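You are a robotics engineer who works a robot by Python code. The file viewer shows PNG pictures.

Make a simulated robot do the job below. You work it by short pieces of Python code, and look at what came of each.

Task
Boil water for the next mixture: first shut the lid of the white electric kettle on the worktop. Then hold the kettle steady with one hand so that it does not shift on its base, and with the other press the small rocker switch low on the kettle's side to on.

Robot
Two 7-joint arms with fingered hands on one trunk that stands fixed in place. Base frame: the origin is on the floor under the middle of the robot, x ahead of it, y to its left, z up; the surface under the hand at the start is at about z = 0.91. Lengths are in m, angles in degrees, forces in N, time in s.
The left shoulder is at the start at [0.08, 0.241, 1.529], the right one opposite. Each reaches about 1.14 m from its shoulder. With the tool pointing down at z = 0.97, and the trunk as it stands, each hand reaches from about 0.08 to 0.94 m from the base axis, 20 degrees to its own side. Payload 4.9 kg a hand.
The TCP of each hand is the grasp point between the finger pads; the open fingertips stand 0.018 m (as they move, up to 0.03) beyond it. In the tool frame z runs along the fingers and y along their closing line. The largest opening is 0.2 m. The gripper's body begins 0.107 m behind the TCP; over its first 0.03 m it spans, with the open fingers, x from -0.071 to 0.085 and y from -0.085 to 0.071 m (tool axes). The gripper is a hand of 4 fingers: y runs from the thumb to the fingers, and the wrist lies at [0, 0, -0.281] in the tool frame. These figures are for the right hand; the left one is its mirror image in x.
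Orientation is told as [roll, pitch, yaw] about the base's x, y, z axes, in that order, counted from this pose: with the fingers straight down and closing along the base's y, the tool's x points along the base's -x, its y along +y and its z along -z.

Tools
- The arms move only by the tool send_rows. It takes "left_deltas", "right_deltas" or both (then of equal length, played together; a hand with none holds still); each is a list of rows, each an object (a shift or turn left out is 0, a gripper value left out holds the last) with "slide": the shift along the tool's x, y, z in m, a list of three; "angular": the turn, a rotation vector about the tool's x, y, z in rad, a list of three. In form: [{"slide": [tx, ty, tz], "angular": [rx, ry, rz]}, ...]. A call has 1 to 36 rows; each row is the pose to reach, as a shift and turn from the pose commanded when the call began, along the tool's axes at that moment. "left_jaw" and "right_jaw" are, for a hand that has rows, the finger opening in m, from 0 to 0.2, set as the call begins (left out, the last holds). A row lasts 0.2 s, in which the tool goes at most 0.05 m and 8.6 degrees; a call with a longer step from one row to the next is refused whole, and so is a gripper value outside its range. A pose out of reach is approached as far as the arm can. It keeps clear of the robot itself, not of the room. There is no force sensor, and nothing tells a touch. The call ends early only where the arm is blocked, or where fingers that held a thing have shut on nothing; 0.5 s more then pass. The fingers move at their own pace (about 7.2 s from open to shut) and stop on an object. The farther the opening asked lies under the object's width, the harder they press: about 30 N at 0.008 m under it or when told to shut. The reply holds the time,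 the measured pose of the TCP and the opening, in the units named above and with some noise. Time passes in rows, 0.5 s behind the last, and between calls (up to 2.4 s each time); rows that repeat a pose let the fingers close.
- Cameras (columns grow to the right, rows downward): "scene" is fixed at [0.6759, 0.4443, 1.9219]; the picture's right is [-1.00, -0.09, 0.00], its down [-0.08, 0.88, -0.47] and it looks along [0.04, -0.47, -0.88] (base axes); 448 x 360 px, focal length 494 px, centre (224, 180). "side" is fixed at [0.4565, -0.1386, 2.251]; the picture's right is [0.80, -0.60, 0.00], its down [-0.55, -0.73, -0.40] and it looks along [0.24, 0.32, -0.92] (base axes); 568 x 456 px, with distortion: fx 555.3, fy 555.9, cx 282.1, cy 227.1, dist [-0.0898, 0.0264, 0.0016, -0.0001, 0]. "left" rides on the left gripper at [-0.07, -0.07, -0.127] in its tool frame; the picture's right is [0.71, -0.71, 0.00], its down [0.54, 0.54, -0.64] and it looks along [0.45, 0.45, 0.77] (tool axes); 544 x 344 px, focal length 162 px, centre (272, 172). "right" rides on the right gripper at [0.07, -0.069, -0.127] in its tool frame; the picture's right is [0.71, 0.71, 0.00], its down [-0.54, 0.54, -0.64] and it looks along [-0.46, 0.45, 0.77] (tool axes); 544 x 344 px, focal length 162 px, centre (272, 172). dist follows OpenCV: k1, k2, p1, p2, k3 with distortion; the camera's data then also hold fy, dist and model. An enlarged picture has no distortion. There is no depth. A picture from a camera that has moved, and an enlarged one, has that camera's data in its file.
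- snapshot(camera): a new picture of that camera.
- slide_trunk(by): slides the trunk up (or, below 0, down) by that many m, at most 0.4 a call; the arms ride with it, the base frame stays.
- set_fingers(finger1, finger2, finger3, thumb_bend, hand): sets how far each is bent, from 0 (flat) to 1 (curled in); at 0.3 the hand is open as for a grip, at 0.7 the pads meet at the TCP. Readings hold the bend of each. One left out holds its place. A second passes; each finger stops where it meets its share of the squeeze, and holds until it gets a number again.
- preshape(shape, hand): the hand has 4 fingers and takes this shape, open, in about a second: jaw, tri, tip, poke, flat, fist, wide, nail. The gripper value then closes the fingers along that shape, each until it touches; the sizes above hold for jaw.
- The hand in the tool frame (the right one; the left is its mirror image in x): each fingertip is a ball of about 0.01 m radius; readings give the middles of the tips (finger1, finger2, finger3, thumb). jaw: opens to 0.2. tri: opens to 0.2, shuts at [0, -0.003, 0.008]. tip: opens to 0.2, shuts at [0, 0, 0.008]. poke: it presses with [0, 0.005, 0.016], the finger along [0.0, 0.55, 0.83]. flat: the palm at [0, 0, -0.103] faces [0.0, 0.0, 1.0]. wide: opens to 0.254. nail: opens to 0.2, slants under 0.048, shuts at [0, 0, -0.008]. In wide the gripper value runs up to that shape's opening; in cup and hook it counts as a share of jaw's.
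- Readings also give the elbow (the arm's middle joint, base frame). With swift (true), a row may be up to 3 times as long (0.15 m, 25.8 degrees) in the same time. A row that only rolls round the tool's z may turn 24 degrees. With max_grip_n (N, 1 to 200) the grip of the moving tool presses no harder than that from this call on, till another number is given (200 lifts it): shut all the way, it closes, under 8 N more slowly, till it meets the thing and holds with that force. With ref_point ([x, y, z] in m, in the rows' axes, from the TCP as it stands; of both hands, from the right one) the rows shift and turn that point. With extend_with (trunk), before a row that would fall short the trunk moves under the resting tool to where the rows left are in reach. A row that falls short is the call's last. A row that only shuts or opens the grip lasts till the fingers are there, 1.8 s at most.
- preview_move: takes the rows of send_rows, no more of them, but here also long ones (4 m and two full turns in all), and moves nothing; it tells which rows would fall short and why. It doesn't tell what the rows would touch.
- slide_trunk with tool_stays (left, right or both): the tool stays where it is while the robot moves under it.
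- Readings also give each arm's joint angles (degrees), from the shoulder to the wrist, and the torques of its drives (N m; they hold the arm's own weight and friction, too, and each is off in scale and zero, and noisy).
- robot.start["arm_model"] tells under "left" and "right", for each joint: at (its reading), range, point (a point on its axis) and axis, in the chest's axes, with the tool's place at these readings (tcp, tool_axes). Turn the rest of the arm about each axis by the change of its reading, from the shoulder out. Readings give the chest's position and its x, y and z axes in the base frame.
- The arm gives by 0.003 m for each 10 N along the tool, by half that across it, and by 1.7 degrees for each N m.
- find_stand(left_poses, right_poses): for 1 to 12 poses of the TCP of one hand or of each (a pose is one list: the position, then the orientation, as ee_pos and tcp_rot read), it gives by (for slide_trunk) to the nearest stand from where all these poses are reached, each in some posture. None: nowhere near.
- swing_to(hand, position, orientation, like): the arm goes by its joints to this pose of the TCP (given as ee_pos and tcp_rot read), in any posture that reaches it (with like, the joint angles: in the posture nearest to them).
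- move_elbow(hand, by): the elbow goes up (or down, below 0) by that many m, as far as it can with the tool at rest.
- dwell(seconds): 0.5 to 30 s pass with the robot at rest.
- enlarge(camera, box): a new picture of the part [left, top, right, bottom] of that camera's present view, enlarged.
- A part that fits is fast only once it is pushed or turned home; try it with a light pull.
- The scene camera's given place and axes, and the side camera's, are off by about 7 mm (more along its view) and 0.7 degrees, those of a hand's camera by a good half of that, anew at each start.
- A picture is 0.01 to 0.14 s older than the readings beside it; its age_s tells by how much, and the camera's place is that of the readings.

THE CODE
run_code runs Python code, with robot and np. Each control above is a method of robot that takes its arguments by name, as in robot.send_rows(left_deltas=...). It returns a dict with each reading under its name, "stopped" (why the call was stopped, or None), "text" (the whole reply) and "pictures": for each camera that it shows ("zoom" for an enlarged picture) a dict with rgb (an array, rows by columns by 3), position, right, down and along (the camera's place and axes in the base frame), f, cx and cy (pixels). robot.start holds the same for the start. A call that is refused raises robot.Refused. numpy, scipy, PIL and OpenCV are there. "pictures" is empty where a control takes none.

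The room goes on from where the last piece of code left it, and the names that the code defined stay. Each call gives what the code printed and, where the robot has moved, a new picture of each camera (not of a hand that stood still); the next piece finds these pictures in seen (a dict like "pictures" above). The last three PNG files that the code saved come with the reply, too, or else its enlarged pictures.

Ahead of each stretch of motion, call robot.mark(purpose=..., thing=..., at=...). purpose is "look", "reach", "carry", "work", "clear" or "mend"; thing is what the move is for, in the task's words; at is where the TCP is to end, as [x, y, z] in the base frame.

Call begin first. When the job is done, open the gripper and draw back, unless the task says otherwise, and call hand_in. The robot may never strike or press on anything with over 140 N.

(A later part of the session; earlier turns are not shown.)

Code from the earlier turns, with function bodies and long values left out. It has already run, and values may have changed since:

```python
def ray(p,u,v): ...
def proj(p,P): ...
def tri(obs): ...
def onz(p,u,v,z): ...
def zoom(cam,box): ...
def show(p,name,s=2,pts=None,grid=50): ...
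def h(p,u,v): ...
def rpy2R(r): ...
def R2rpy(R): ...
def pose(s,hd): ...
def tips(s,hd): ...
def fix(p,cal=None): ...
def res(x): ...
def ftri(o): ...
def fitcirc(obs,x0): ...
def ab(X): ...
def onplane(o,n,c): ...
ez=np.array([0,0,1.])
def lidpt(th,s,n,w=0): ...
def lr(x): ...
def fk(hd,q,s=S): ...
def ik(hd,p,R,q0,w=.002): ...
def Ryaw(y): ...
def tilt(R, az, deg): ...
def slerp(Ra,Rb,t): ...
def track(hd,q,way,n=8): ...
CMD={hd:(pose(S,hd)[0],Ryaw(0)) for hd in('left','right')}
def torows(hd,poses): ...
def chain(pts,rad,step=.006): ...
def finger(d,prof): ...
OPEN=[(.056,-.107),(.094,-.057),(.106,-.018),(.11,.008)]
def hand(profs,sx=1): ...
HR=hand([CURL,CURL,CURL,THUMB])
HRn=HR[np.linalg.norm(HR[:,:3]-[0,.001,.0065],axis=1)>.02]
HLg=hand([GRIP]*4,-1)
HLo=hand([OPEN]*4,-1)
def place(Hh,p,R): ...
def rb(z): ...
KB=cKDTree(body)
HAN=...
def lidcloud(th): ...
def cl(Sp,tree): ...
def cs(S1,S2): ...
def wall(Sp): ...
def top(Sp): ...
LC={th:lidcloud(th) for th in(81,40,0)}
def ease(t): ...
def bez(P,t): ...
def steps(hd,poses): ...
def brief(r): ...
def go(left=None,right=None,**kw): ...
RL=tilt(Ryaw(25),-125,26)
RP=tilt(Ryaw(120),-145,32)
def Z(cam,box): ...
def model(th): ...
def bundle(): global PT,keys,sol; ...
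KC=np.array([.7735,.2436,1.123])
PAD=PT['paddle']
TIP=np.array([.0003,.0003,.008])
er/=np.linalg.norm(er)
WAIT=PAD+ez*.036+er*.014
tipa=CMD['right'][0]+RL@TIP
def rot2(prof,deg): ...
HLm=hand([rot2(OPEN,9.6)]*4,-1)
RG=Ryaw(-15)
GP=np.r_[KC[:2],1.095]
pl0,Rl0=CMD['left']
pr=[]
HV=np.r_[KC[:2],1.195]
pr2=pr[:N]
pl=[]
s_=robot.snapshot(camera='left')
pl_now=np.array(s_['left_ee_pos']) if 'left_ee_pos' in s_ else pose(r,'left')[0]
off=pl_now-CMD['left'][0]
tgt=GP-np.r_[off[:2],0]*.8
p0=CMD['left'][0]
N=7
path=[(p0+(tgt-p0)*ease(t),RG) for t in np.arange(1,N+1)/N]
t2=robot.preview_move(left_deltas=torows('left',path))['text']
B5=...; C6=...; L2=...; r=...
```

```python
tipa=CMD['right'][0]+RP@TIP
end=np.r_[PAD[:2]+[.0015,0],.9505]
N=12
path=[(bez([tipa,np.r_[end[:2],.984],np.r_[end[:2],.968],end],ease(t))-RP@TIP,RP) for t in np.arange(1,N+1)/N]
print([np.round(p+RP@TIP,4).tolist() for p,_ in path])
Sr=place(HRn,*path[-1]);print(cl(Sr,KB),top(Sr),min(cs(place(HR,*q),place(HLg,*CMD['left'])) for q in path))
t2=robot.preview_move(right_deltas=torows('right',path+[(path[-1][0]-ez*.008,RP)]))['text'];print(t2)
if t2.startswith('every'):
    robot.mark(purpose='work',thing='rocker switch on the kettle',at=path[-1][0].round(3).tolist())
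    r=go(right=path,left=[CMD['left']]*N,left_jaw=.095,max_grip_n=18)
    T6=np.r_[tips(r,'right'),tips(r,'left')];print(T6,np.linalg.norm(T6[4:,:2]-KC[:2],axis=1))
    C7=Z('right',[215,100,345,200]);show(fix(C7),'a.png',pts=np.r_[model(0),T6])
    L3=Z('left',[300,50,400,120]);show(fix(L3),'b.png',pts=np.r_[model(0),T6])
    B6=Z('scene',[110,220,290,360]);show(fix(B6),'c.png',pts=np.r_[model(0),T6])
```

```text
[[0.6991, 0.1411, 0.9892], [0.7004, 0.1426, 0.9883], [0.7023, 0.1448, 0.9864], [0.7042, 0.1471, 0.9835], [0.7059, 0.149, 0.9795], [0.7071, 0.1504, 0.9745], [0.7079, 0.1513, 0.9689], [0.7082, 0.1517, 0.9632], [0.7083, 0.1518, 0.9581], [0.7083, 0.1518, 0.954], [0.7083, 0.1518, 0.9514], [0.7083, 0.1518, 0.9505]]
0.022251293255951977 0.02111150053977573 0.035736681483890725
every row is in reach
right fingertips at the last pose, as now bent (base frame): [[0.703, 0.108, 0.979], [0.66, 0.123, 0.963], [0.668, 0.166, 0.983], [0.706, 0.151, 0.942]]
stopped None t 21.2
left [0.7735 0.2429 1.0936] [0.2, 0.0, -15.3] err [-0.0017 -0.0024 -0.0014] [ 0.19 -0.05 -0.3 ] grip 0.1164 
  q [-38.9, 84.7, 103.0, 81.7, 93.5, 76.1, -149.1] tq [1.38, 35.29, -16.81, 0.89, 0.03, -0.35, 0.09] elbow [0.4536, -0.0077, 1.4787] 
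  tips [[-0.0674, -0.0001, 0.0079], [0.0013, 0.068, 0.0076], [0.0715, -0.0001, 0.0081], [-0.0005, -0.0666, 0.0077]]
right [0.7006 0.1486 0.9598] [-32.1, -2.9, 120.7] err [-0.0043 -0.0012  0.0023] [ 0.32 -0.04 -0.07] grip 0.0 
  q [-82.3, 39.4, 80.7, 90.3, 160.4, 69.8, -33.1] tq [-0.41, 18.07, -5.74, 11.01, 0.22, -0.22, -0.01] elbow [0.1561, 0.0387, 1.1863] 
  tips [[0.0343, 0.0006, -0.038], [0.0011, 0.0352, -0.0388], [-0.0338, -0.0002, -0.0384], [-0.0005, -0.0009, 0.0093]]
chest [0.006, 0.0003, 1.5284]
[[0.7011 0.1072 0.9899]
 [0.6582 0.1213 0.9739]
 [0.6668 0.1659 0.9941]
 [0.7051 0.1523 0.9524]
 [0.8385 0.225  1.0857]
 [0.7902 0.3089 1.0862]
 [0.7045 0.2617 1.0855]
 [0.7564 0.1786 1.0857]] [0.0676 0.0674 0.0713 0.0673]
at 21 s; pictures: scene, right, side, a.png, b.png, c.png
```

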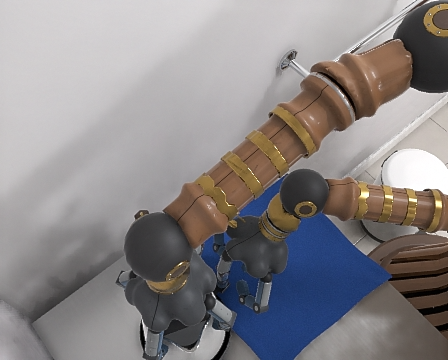

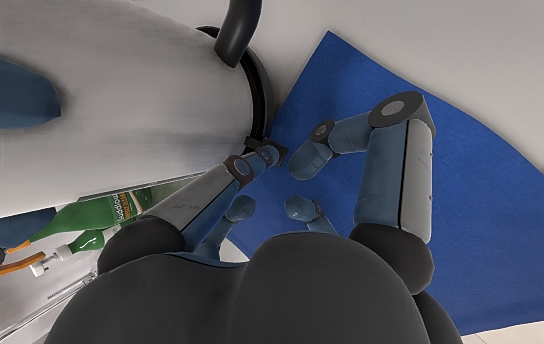

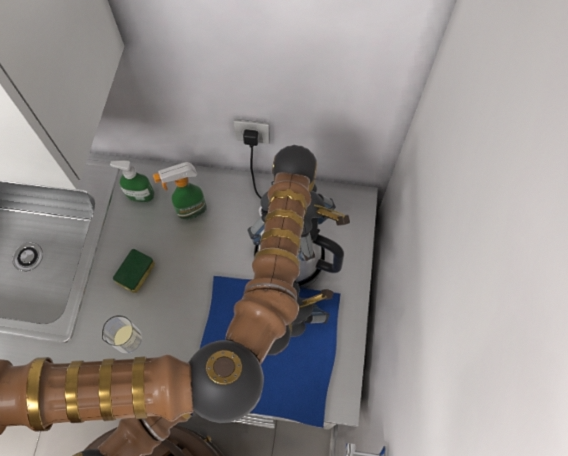

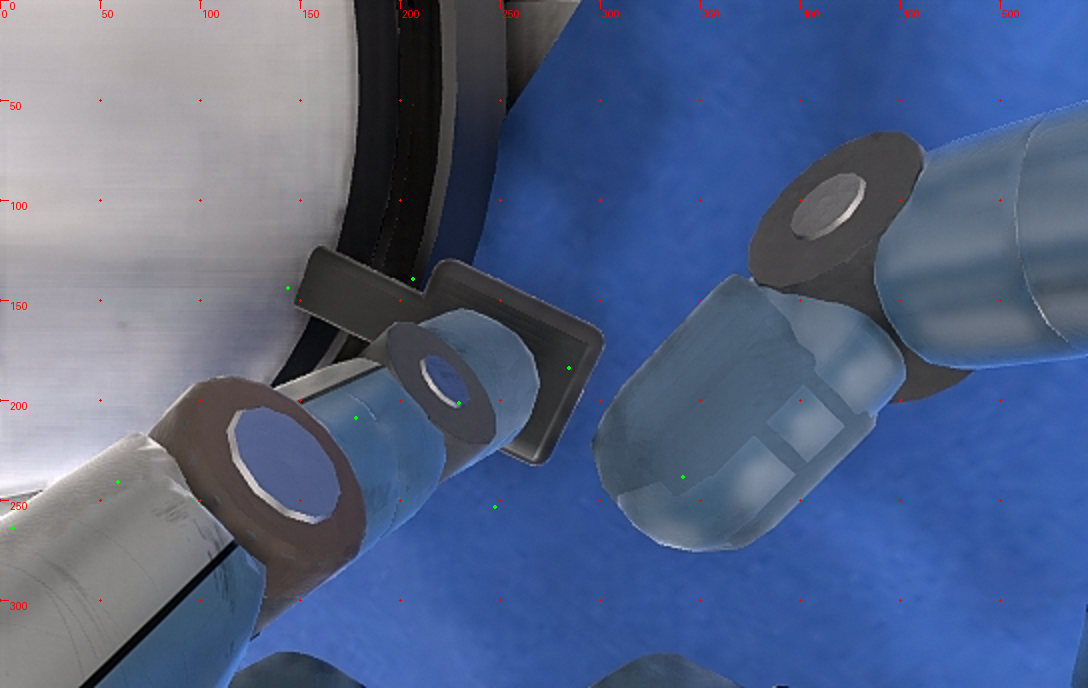

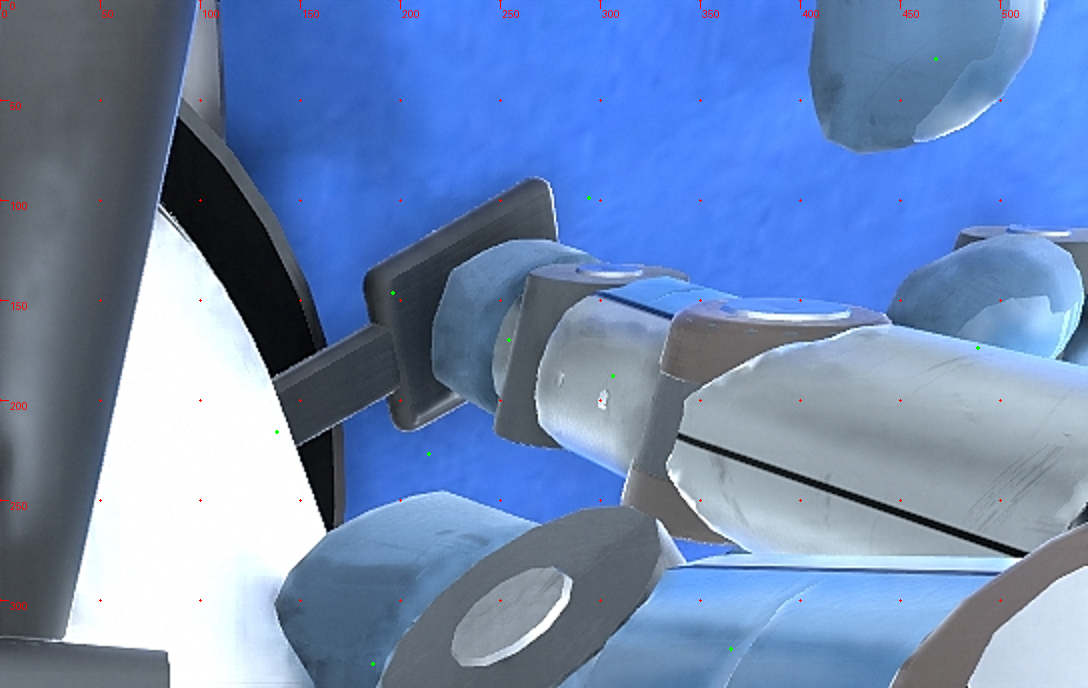

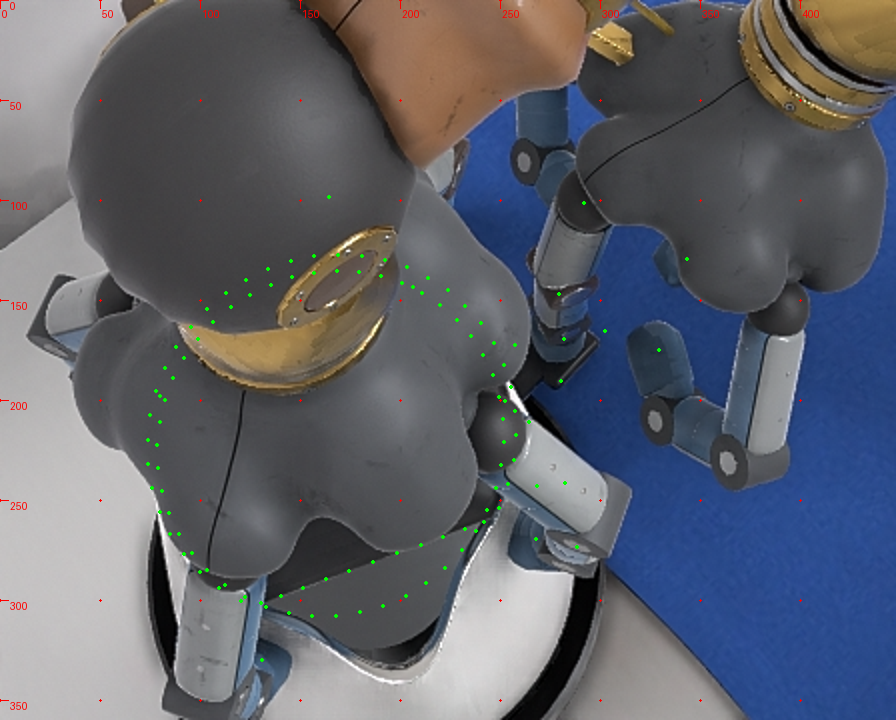

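```python
rP=r
c2=ftri([h(C7,604,336),h(L3,545,178)]);c4=ftri([h(C7,442,259),h(L3,365,275)])
c2o=ftri([h(C6,586,276),h(L2,792,206)]);c4o=ftri([h(C6,452,202),h(L2,731,236)])
st=ftri([h(C7,316,246),h(L3,272,378)])
print(c2,c4,c2o,c4o,st,sep='\n')
print('outer',c2[0]-c2o[0],'inner',c4[0]-c4o[0])
for a_,b_ in((c2,c4),(c2o,c4o)):
    d=a_[0]-b_[0];print(np.linalg.norm(d),np.degrees(np.arcsin(d[2]/np.linalg.norm(d))))
def jac(hd,q):
    q=np.array(q,float);p=fk(hd,q)[0];return np.array([(fk(hd,q+np.eye(7)[i]*.01)[0]-p)/np.radians(.01) for i in range(7)])
dq=np.array(r['right_joint torques'])-np.mean([[-0.42,20.92,-8.57,13.92,0.78,-1.17,0.02],[-0.28,21.15,-8.59,13.92,0.86,-1.17,0.03],[-0.18,21.38,-8.77,13.75,0.84,-1.16,-0.01]],axis=0)
Jm=jac('right',r['right_joint angles']);print(dq,Jm[:,2],dq/Jm[:,2]);print(np.linalg.lstsq(Jm,dq,rcond=None)[0])
Lf=robot.snapshot(camera='left')['pictures']['left'];Lf['cam']='left';show(Lf,'a.png',grid=0)
Rf=robot.snapshot(camera='right')['pictures']['right'];Rf['cam']='right';show(Rf,'b.png',grid=0)
im=np.abs(B6['rgb'].astype(int)-B5['rgb'].astype(int)).clip(0,80)*3
show({'rgb':im},'c.png',grid=0)
```

```text
(array([0.7104, 0.1333, 0.9372]), [0.0006, 0.0006])
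(array([0.7263, 0.1564, 0.9423]), [0.0003, 0.0003])
(array([0.7089, 0.1317, 0.9532]), [0.0002, 0.0002])
(array([0.7252, 0.1549, 0.9537]), [0.0004, 0.0004])
(array([0.7316, 0.1739, 0.9503]), [0.0002, 0.0002])
outer [ 0.0014  0.0016 -0.016 ] inner [ 0.0011  0.0014 -0.0114]
0.02848735989511509 -10.403022488299191
0.02839577050105008 -1.182939175647121
[-0.1167 -3.08    2.9033 -2.8533 -0.6067  0.9467 -0.0233] [-0.      0.4677 -0.3552  0.4245  0.0873 -0.1189  0.    ] [ 9.1703e+10 -6.5851e+00 -8.1745e+00 -6.7218e+00 -6.9466e+00 -7.9649e+00 -4.8814e+02]
[-0.8005 -0.3501 -6.5748]
at 21 s; pictures: a.png, b.png, c.png
```

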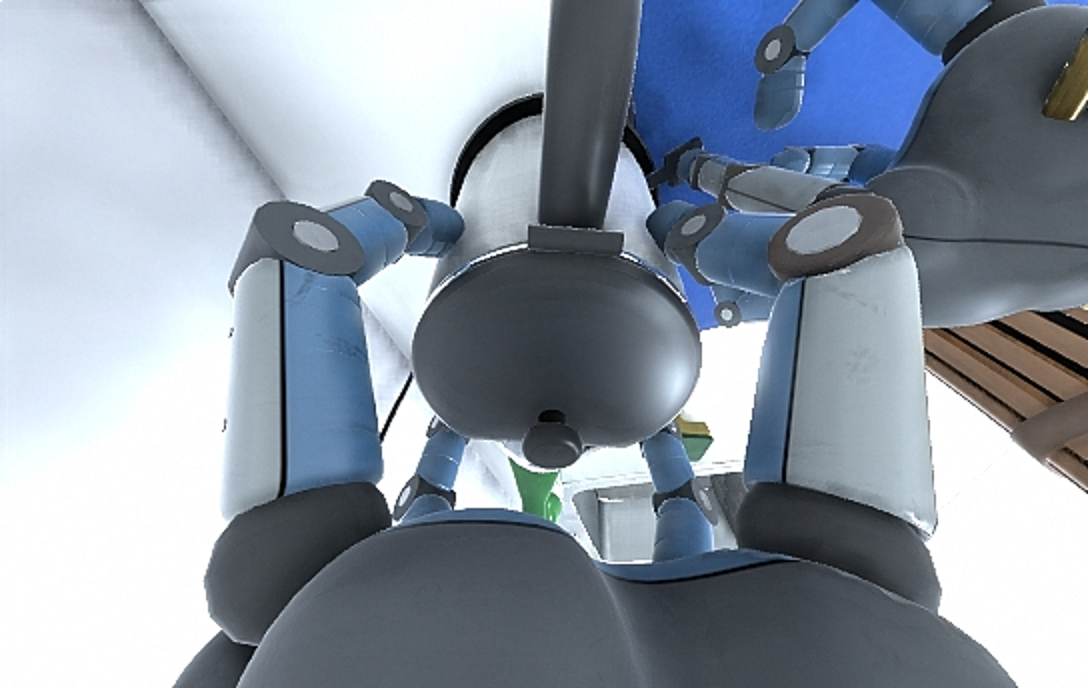

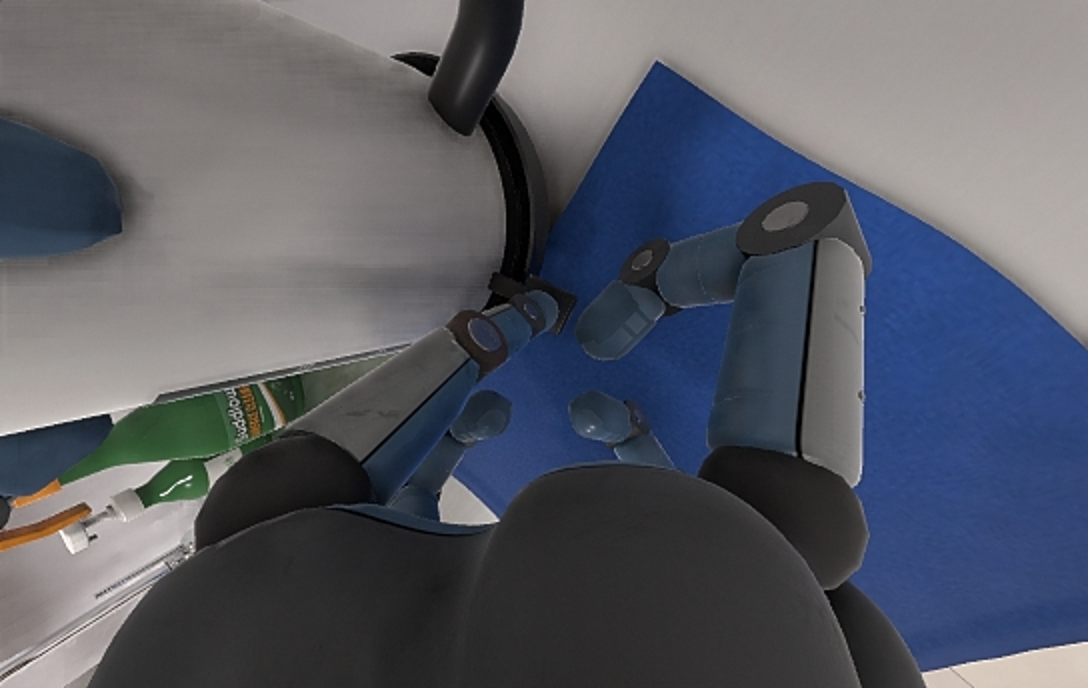

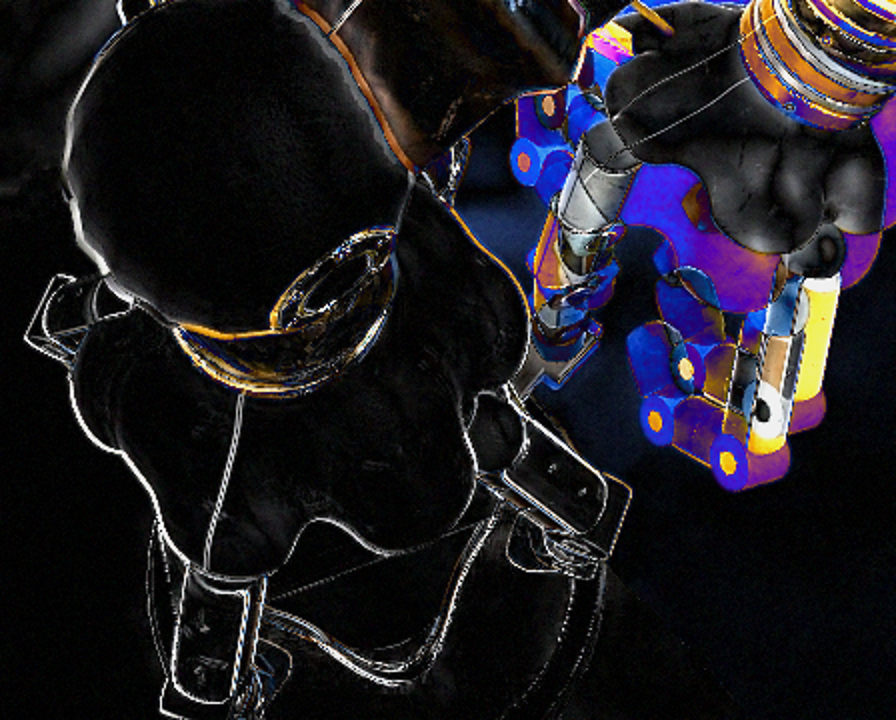

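```python
p0=CMD['right'][0]
path=[(p0-ez*d,RP) for d in(.0013,.0025)]
robot.mark(purpose='work',thing='rocker switch on the kettle',at=path[-1][0].round(3).tolist())
r=go(right=path)
T7=np.r_[tips(r,'right'),tips(r,'left')];print(T7[3],T6[3])
dq2=np.array(r['right_joint torques'])-np.array(rP['right_joint torques']);print('extra force',np.linalg.lstsq(Jm,dq2,rcond=None)[0])
C8=Z('right',[215,100,345,200]);show(fix(C8),'a.png',pts=np.r_[model(0),T7])
L4=Z('left',[300,50,400,120]);show(fix(L4),'b.png',pts=np.r_[model(0),T7])
B7=Z('scene',[110,220,290,360]);show(fix(B7),'c.png',pts=np.r_[model(0),T7])
```

```text
stopped None t 22.0
left [0.7734 0.2428 1.0935] [0.2, -0.1, -15.3] err [-0.0018 -0.0025 -0.0015] [ 0.17 -0.15 -0.3 ] grip 0.1162 
  q [-38.9, 84.7, 103.0, 81.8, 93.5, 76.0, -149.1] tq [1.43, 34.75, -17.1, 1.55, 0.06, -0.64, 0.15] elbow [0.4536, -0.0077, 1.4787] 
  tips [[-0.0674, -0.0001, 0.0079], [0.0013, 0.068, 0.0076], [0.0715, -0.0001, 0.0081], [-0.0005, -0.0666, 0.0077]]
right [0.7024 0.1486 0.96  ] [-32.2, -2.9, 120.7] err [-0.0025 -0.0012  0.005 ] [ 0.37 -0.13 -0.07] grip 0.0 
  q [-82.1, 39.5, 80.6, 90.1, 160.5, 69.6, -33.2] tq [0.31, 16.99, -4.7, 9.3, -0.12, 0.03, -0.05] elbow [0.1613, 0.0415, 1.187] 
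  tips [[0.0343, 0.0006, -0.038], [0.0011, 0.0352, -0.0388], [-0.0338, -0.0002, -0.0384], [-0.0001, -0.0002, 0.0078]]
chest [0.0057, 0.0002, 1.5284]
[0.7059 0.1512 0.9535] [0.7051 0.1523 0.9524]
extra force [ 2.6498  0.9449 -4.4516]
at 22 s; pictures: scene, side, a.png, b.png, c.png
```

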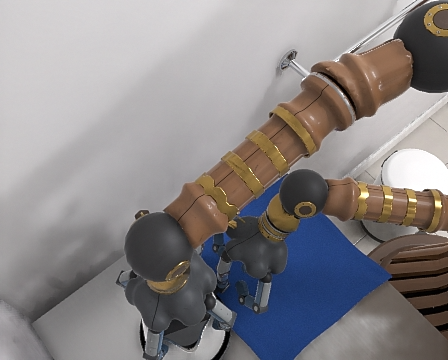

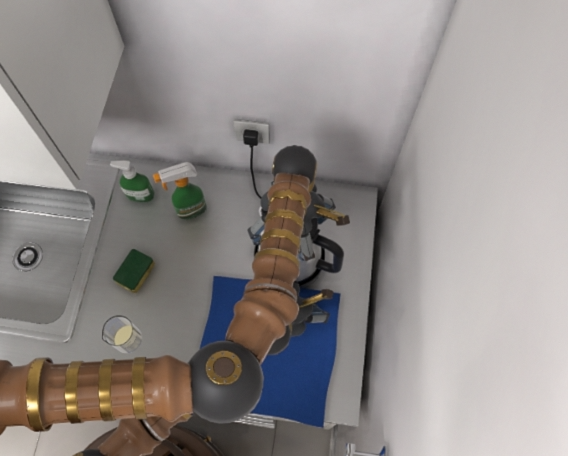

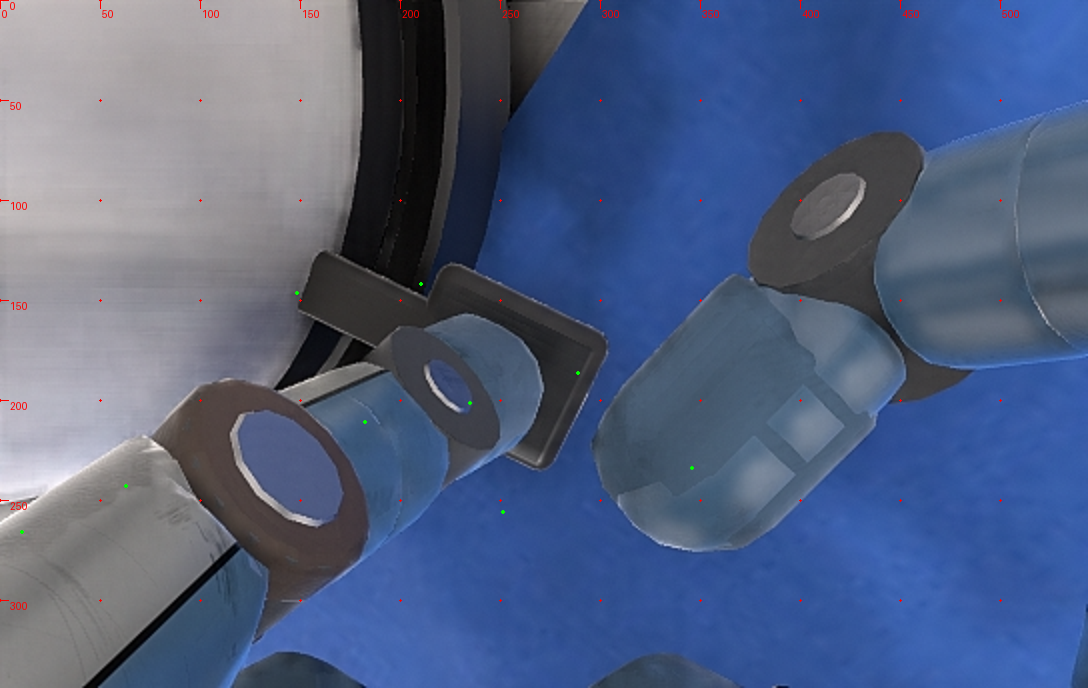

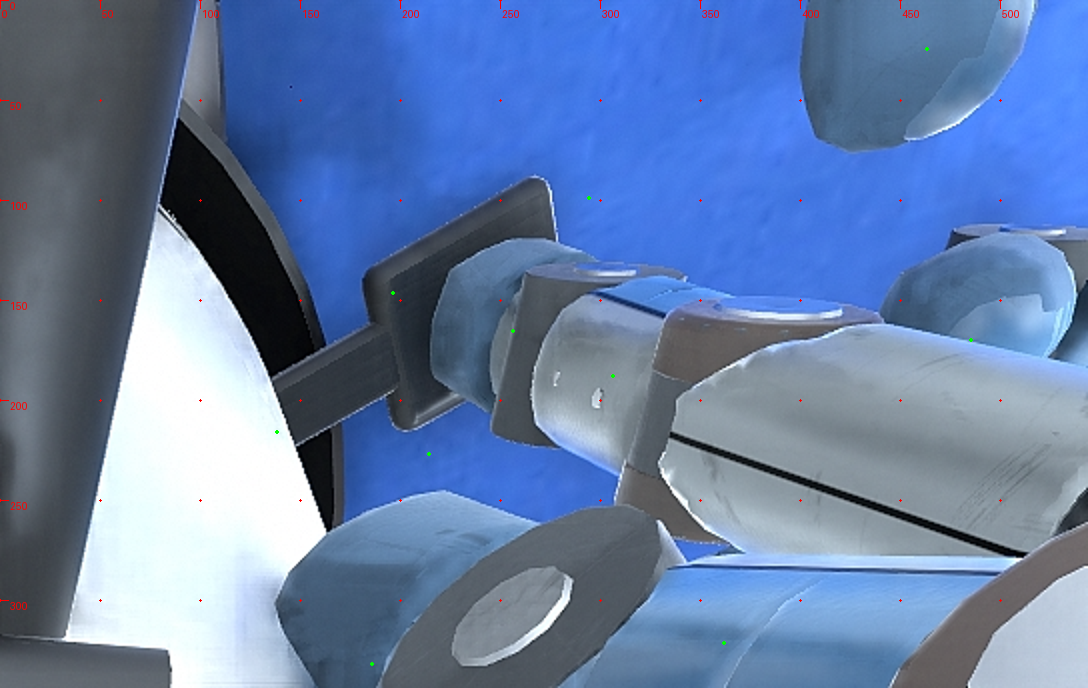

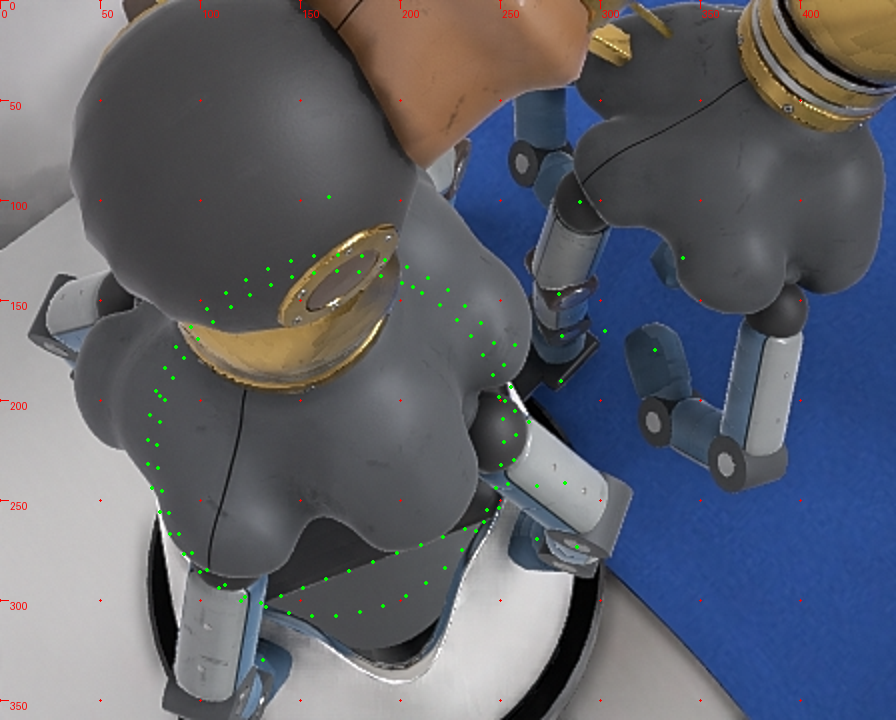

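```python
tipa=CMD['right'][0]+RP@TIP
end=np.array([.64,.06,1.045]);N=10
path=[(bez([tipa,tipa+ez*.045,tipa+ez*.075+er*.04,end],ease(t))-RP@TIP,RP) for t in np.arange(1,N+1)/N]
print(steps('right',path),min(cs(place(HR,*q),place(HLg,*CMD['left'])) for q in path),min(wall(place(HR,*q)) for q in path))
t2=robot.preview_move(right_deltas=torows('right',path))['text'];print(t2)
if t2.startswith('every'):
    robot.mark(purpose='clear',thing='rocker switch on the kettle',at=path[-1][0].round(3).tolist())
    r=go(right=path)
    C9=Z('right',[150,90,300,210]);show(fix(C9),'a.png',pts=model(0))
    L5=Z('left',[300,50,400,120]);show(fix(L5),'b.png',pts=model(0))
    B8=Z('scene',[110,220,290,360]);show(fix(B8),'c.png',pts=model(0))
```

```text
(np.float64(0.0256), np.float64(0.0)) 0.037696075372252294 0.09221570880772756
every row is in reach
right fingertips at the last pose, as now bent (base frame): [[0.635, 0.016, 1.082], [0.591, 0.031, 1.066], [0.6, 0.074, 1.086], [0.638, 0.06, 1.044]]
stopped None t 25.0
left [0.7743 0.2427 1.095 ] [0.0, 0.1, -15.1] err [-0.0009 -0.0026  0.    ] [ 0.03  0.1  -0.1 ] grip 0.1158 
  q [-38.8, 84.8, 103.1, 81.7, 93.4, 76.2, -149.1] tq [-0.25, 35.25, -15.86, 1.24, -0.08, 0.1, 0.11] elbow [0.4525, -0.0067, 1.4758] 
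  tips [[-0.0674, -0.0001, 0.0079], [-0.001, 0.0693, 0.0086], [0.0697, 0.0012, 0.0089], [-0.0005, -0.0666, 0.0077]]
right [0.6329 0.0576 1.0501] [-31.9, -2.7, 120.7] err [-0.0037 -0.0003 -0.0019] [ 0.04  0.03 -0.06] grip 0.0 
  q [-92.0, 42.4, 91.9, 115.3, 160.0, 86.3, -44.0] tq [-0.53, 16.61, -8.81, 12.87, 1.02, -1.11, 0.02] elbow [0.1101, 0.0611, 1.1999] 
  tips [[0.0343, 0.0006, -0.038], [0.0011, 0.0352, -0.0388], [-0.0338, -0.0002, -0.0384], [-0.0001, -0.0002, 0.0078]]
chest [0.0073, 0.0016, 1.5278]
at 25 s; pictures: scene, right, side, a.png, b.png, c.png
```

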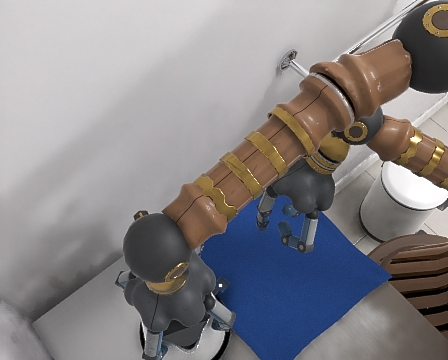

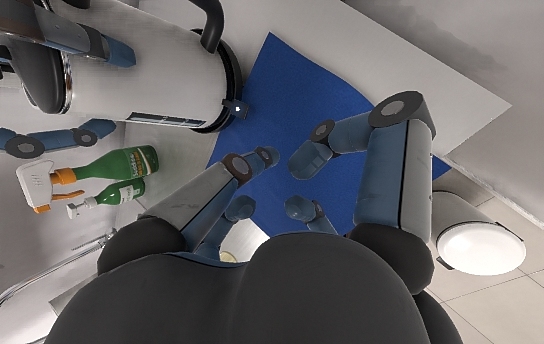

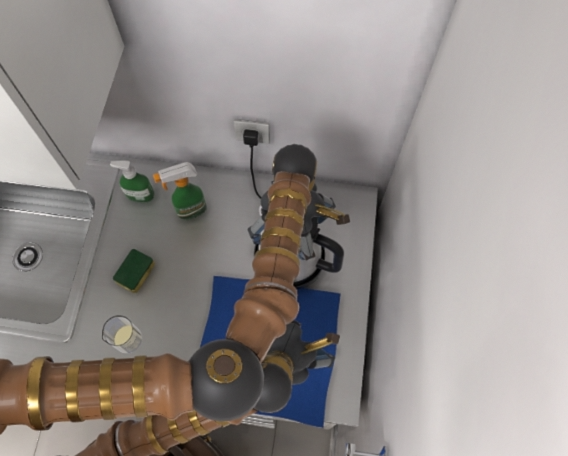

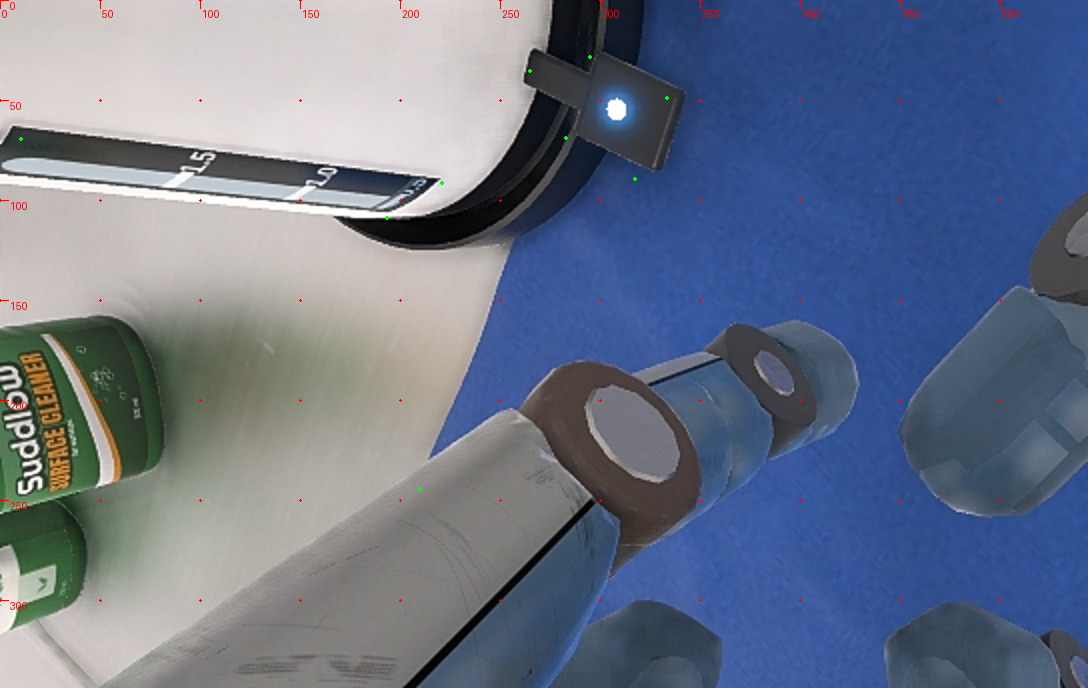

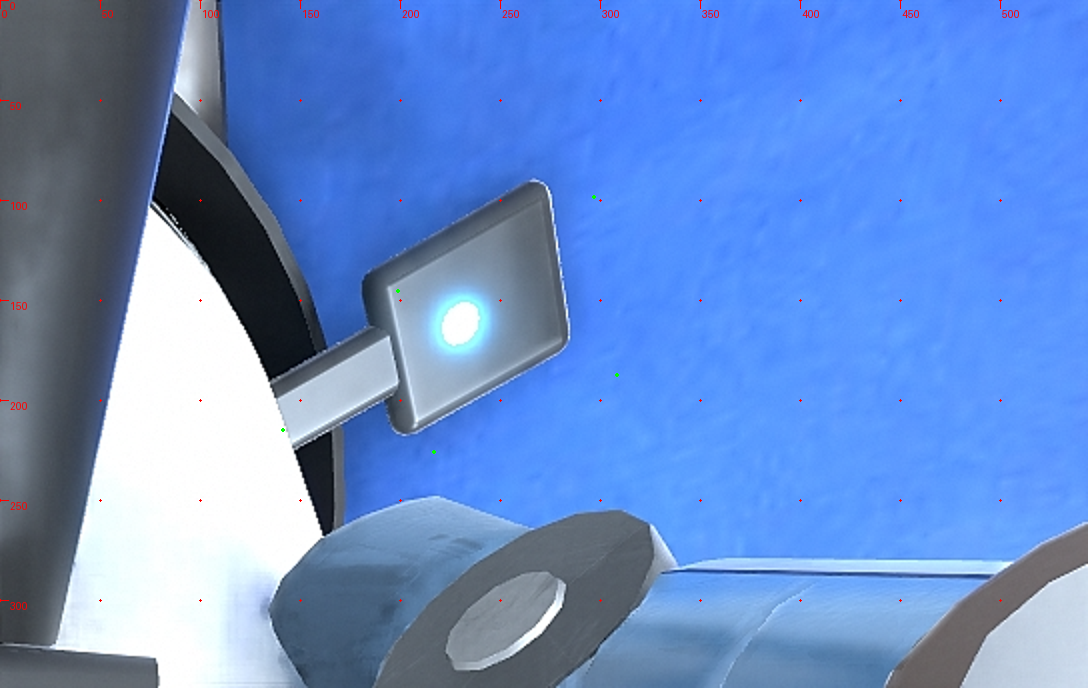

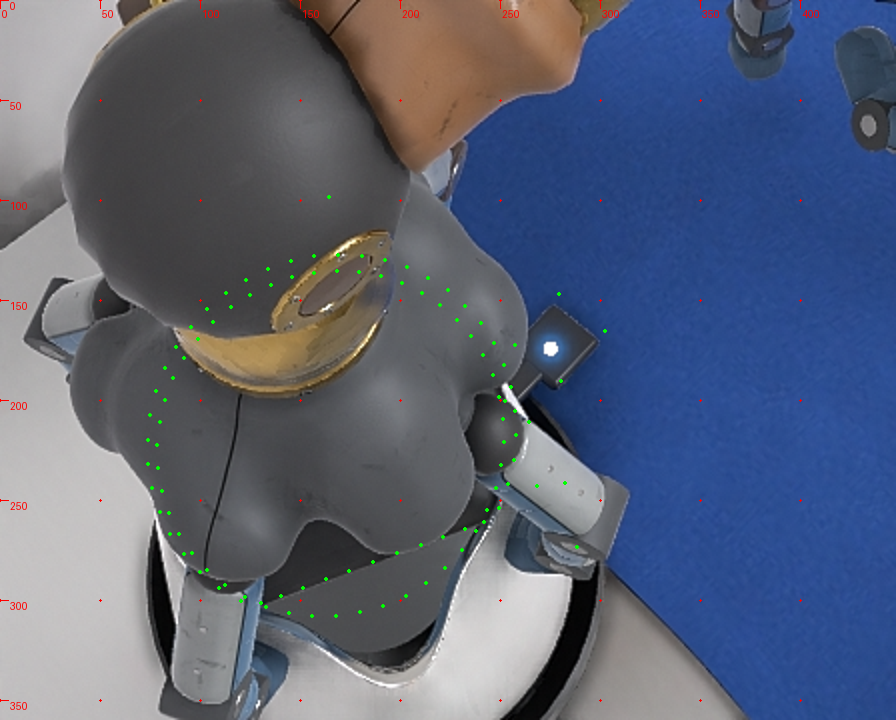

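```python
p0=CMD['left'][0];end=np.array([.64,.32,1.34]);N=13
path=[(bez([p0,p0+ez*.13,p0+ez*.21,end],ease(t)),RG) for t in np.arange(1,N+1)/N]
print(steps('left',path),[round(float(min(cl(place(HLm,*q),LC[0]),cl(place(HLm,*q),KB))),3) for q in path])
HRo=place(hand([OPEN]*4),*CMD['right']);print(cl(HRo,KB),cs(HRo,HAN),top(HRo),wall(HRo))
t2=robot.preview_move(left_deltas=torows('left',path))['text'];print(t2)
if t2.startswith('every'):
    robot.mark(purpose='clear',thing='white electric kettle',at=end.round(3).tolist())
    r=go(left=[CMD['left']],left_jaw=.15)
    if r['left_grip_width']>.138 and not r['stopped']:
        r=go(left=path,left_jaw=.2)
        if min(cl(HRo,KB),cs(HRo,HAN),top(HRo),wall(HRo))>.03:
            robot.mark(purpose='clear',thing='rocker switch on the kettle',at=CMD['right'][0].round(3).tolist())
            r=robot.preshape(shape='jaw',hand='right');brief(r)
    A9=Z('side',[245,190,355,305]);show(fix(A9),'a.png',pts=model(0))
    B9=Z('scene',[120,232,245,360]);show(fix(B9),'b.png',pts=model(0))
    C10=Z('right',[0,0,270,170]);show(C10,'c.png',grid=0)
```

```text
(np.float64(0.0335), np.float64(0.0)) [0.012, 0.014, 0.015, 0.026, 0.053, 0.083, 0.103, 0.118, 0.131, 0.144, 0.155, 0.163, 0.166]
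0.07359241956161844 0.08105141833548375 0.05810292272151707 0.07559396599705115
every row is in reach
left fingertips at the last pose, as now bent (base frame): [[0.703, 0.301, 1.333], [0.656, 0.385, 1.333], [0.571, 0.337, 1.333], [0.621, 0.253, 1.333]]
stopped None t 26.6
left [0.7743 0.2427 1.0955] [-0.1, 0.2, -15.1] err [-0.0009 -0.0026  0.0005] [-0.04  0.22 -0.1 ] grip 0.1444 
  q [-38.7, 84.8, 103.0, 81.6, 93.3, 76.3, -149.0] tq [0.11, 33.94, -14.67, 1.4, -0.01, 0.08, 0.0] elbow [0.4525, -0.0067, 1.4758] 
  tips [[-0.084, 0.0, 0.0082], [0.0006, 0.0836, 0.0078], [0.085, 0.0001, 0.0074], [0.0007, -0.0856, 0.008]]
right [0.6328 0.0577 1.0501] [-31.9, -2.7, 120.7] err [-0.0038 -0.0002 -0.0019] [ 0.04  0.03 -0.06] grip 0.0 
  q [-92.0, 42.4, 91.9, 115.3, 160.0, 86.3, -44.0] tq [-0.04, 17.42, -9.09, 12.94, 0.98, -1.07, 0.0] elbow [0.1101, 0.0611, 1.1999] 
  tips [[0.0343, 0.0006, -0.038], [0.0011, 0.0352, -0.0388], [-0.0338, -0.0002, -0.0384], [-0.0001, -0.0002, 0.0078]]
chest [0.0071, 0.0016, 1.5278]
stopped None t 29.7
left [0.6399 0.3162 1.3417] [-0.1, 0.1, -15.2] err [-0.0001 -0.0038  0.0017] [-0.07  0.12 -0.2 ] grip 0.1987 
  q [-44.9, 102.7, 87.5, 109.0, 77.3, 88.2, -169.4] tq [0.74, 27.04, -14.81, -2.7, -0.05, 0.18, 0.07] elbow [0.4175, -0.038, 1.6292] 
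  tips [[-0.1095, 0.0, 0.0075], [0.0, 0.1102, 0.0078], [0.1098, -0.0004, 0.0086], [-0.0001, -0.11, 0.0075]]
right [0.6328 0.0581 1.0503] [-31.9, -2.7, 120.7] err [-0.0038  0.0002 -0.0017] [ 0.04  0.03 -0.06] grip 0.0 
  q [-91.8, 42.5, 91.9, 115.2, 159.9, 86.3, -44.0] tq [-0.36, 16.71, -9.01, 12.98, 0.99, -1.05, 0.0] elbow [0.1118, 0.0597, 1.1996] 
  tips [[0.0343, 0.0006, -0.038], [0.0011, 0.0352, -0.0388], [-0.0338, -0.0002, -0.0384], [-0.0001, -0.0002, 0.0078]]
chest [0.006, 0.0006, 1.5284]
stopped None t 30.6
left [0.6402 0.3164 1.3413] [-0.1, 0.2, -15.1] err [ 0.0002 -0.0036  0.0013] [-0.04  0.22 -0.1 ] grip 0.1987 
  q [-44.9, 102.6, 87.5, 108.9, 77.2, 88.2, -169.2] tq [0.07, 27.6, -15.63, -1.95, -0.01, 0.1, 0.05] elbow [0.4206, -0.0363, 1.6264] 
  tips [[-0.1095, 0.0, 0.0075], [0.0, 0.1102, 0.0078], [0.1098, -0.0004, 0.0086], [-0.0001, -0.11, 0.0075]]
right [0.6327 0.057  1.0513] [-31.9, -2.7, 120.7] err [-0.0039 -0.0009 -0.0007] [ 0.04  0.03 -0.06] grip 0.1923 
  q [-91.9, 42.5, 91.9, 115.2, 160.0, 86.3, -44.0] tq [-0.33, 17.2, -9.06, 13.08, 1.05, -1.1, 0.02] elbow [0.1118, 0.0597, 1.1996] 
  tips [[0.1093, 0.0001, 0.0073], [-0.0002, 0.1091, 0.008], [-0.1086, -0.0002, 0.0093], [0.0002, -0.1071, 0.0105]]
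chest [0.0062, 0.0007, 1.5284]
at 31 s; pictures: scene, right, left, side, a.png, b.png, c.png
```

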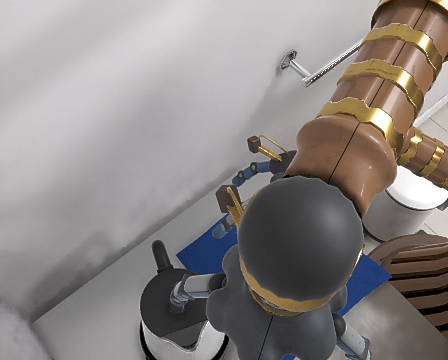

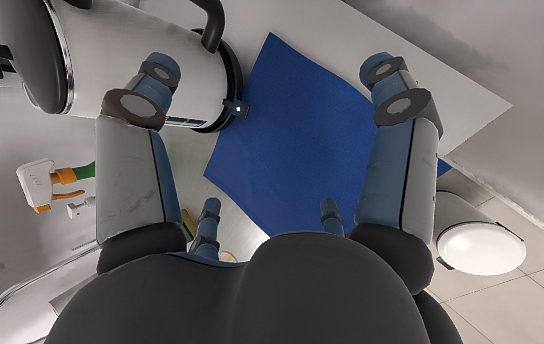

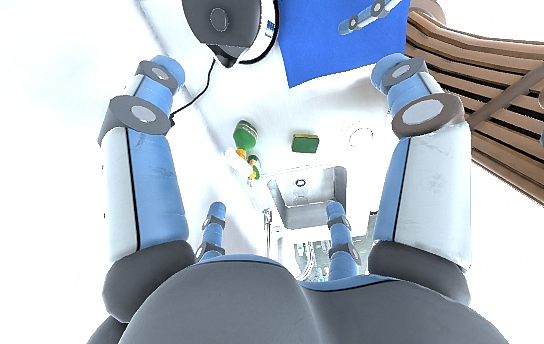

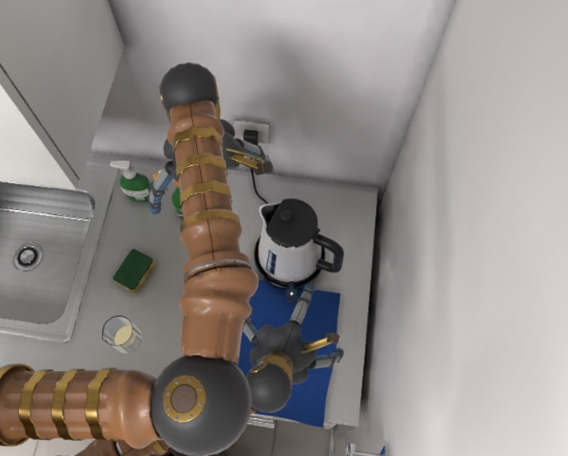

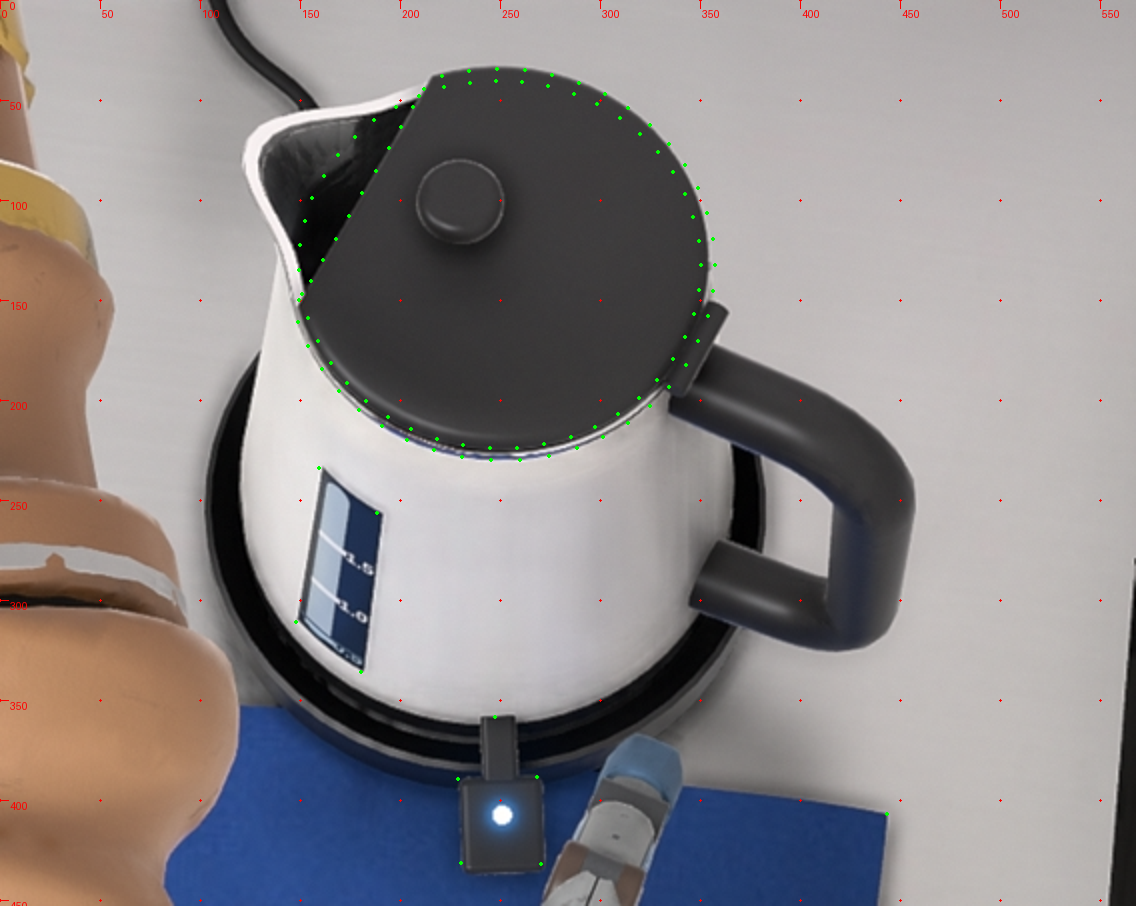

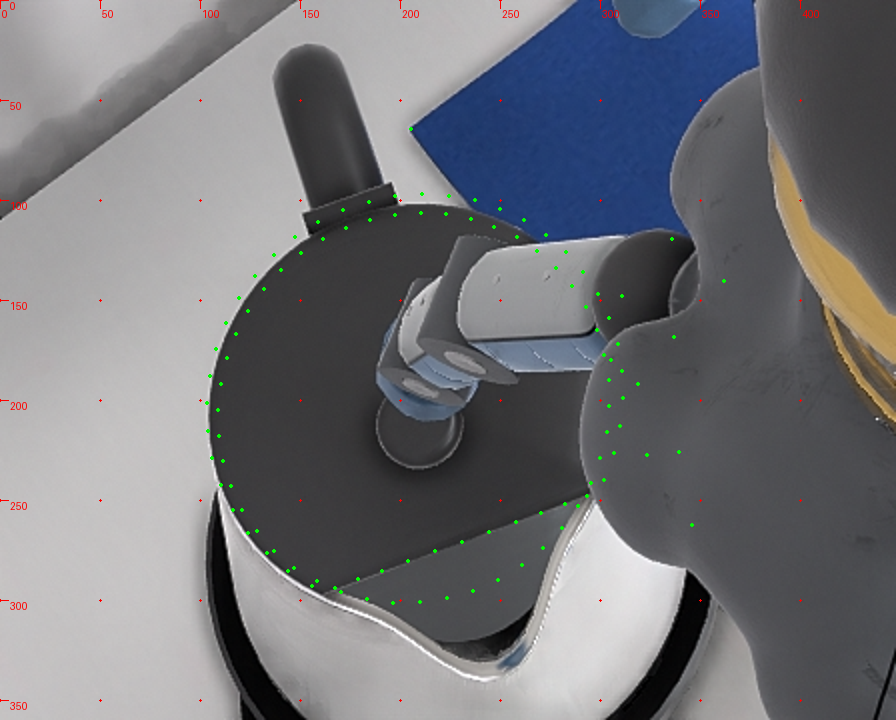

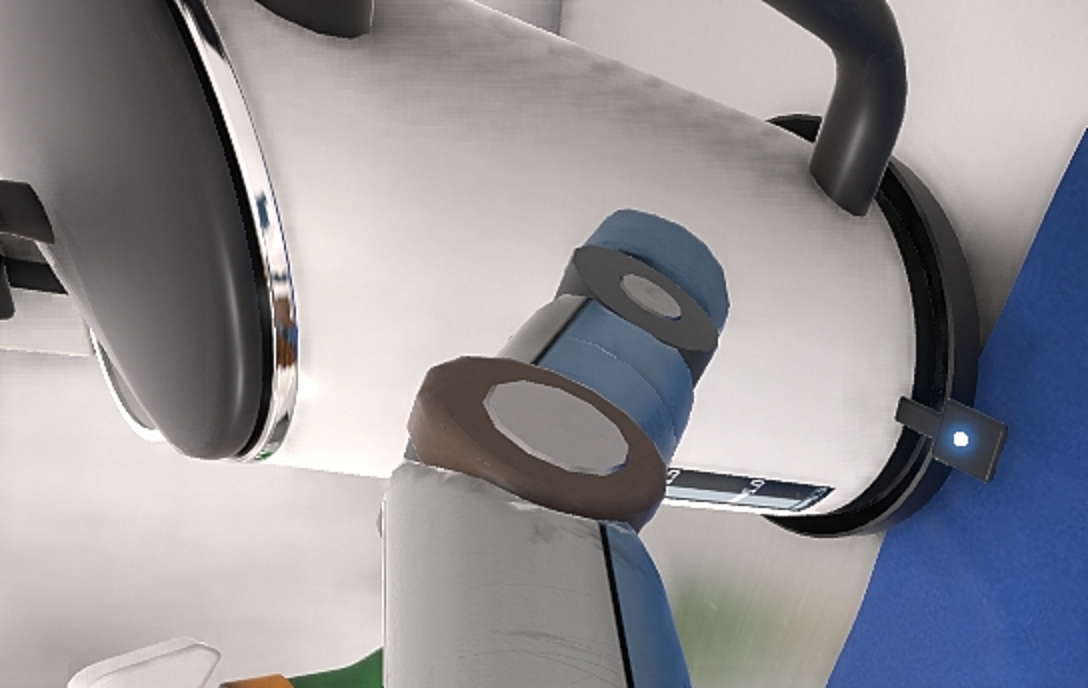

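Request:
hand_in()

```text
Handed in.
```

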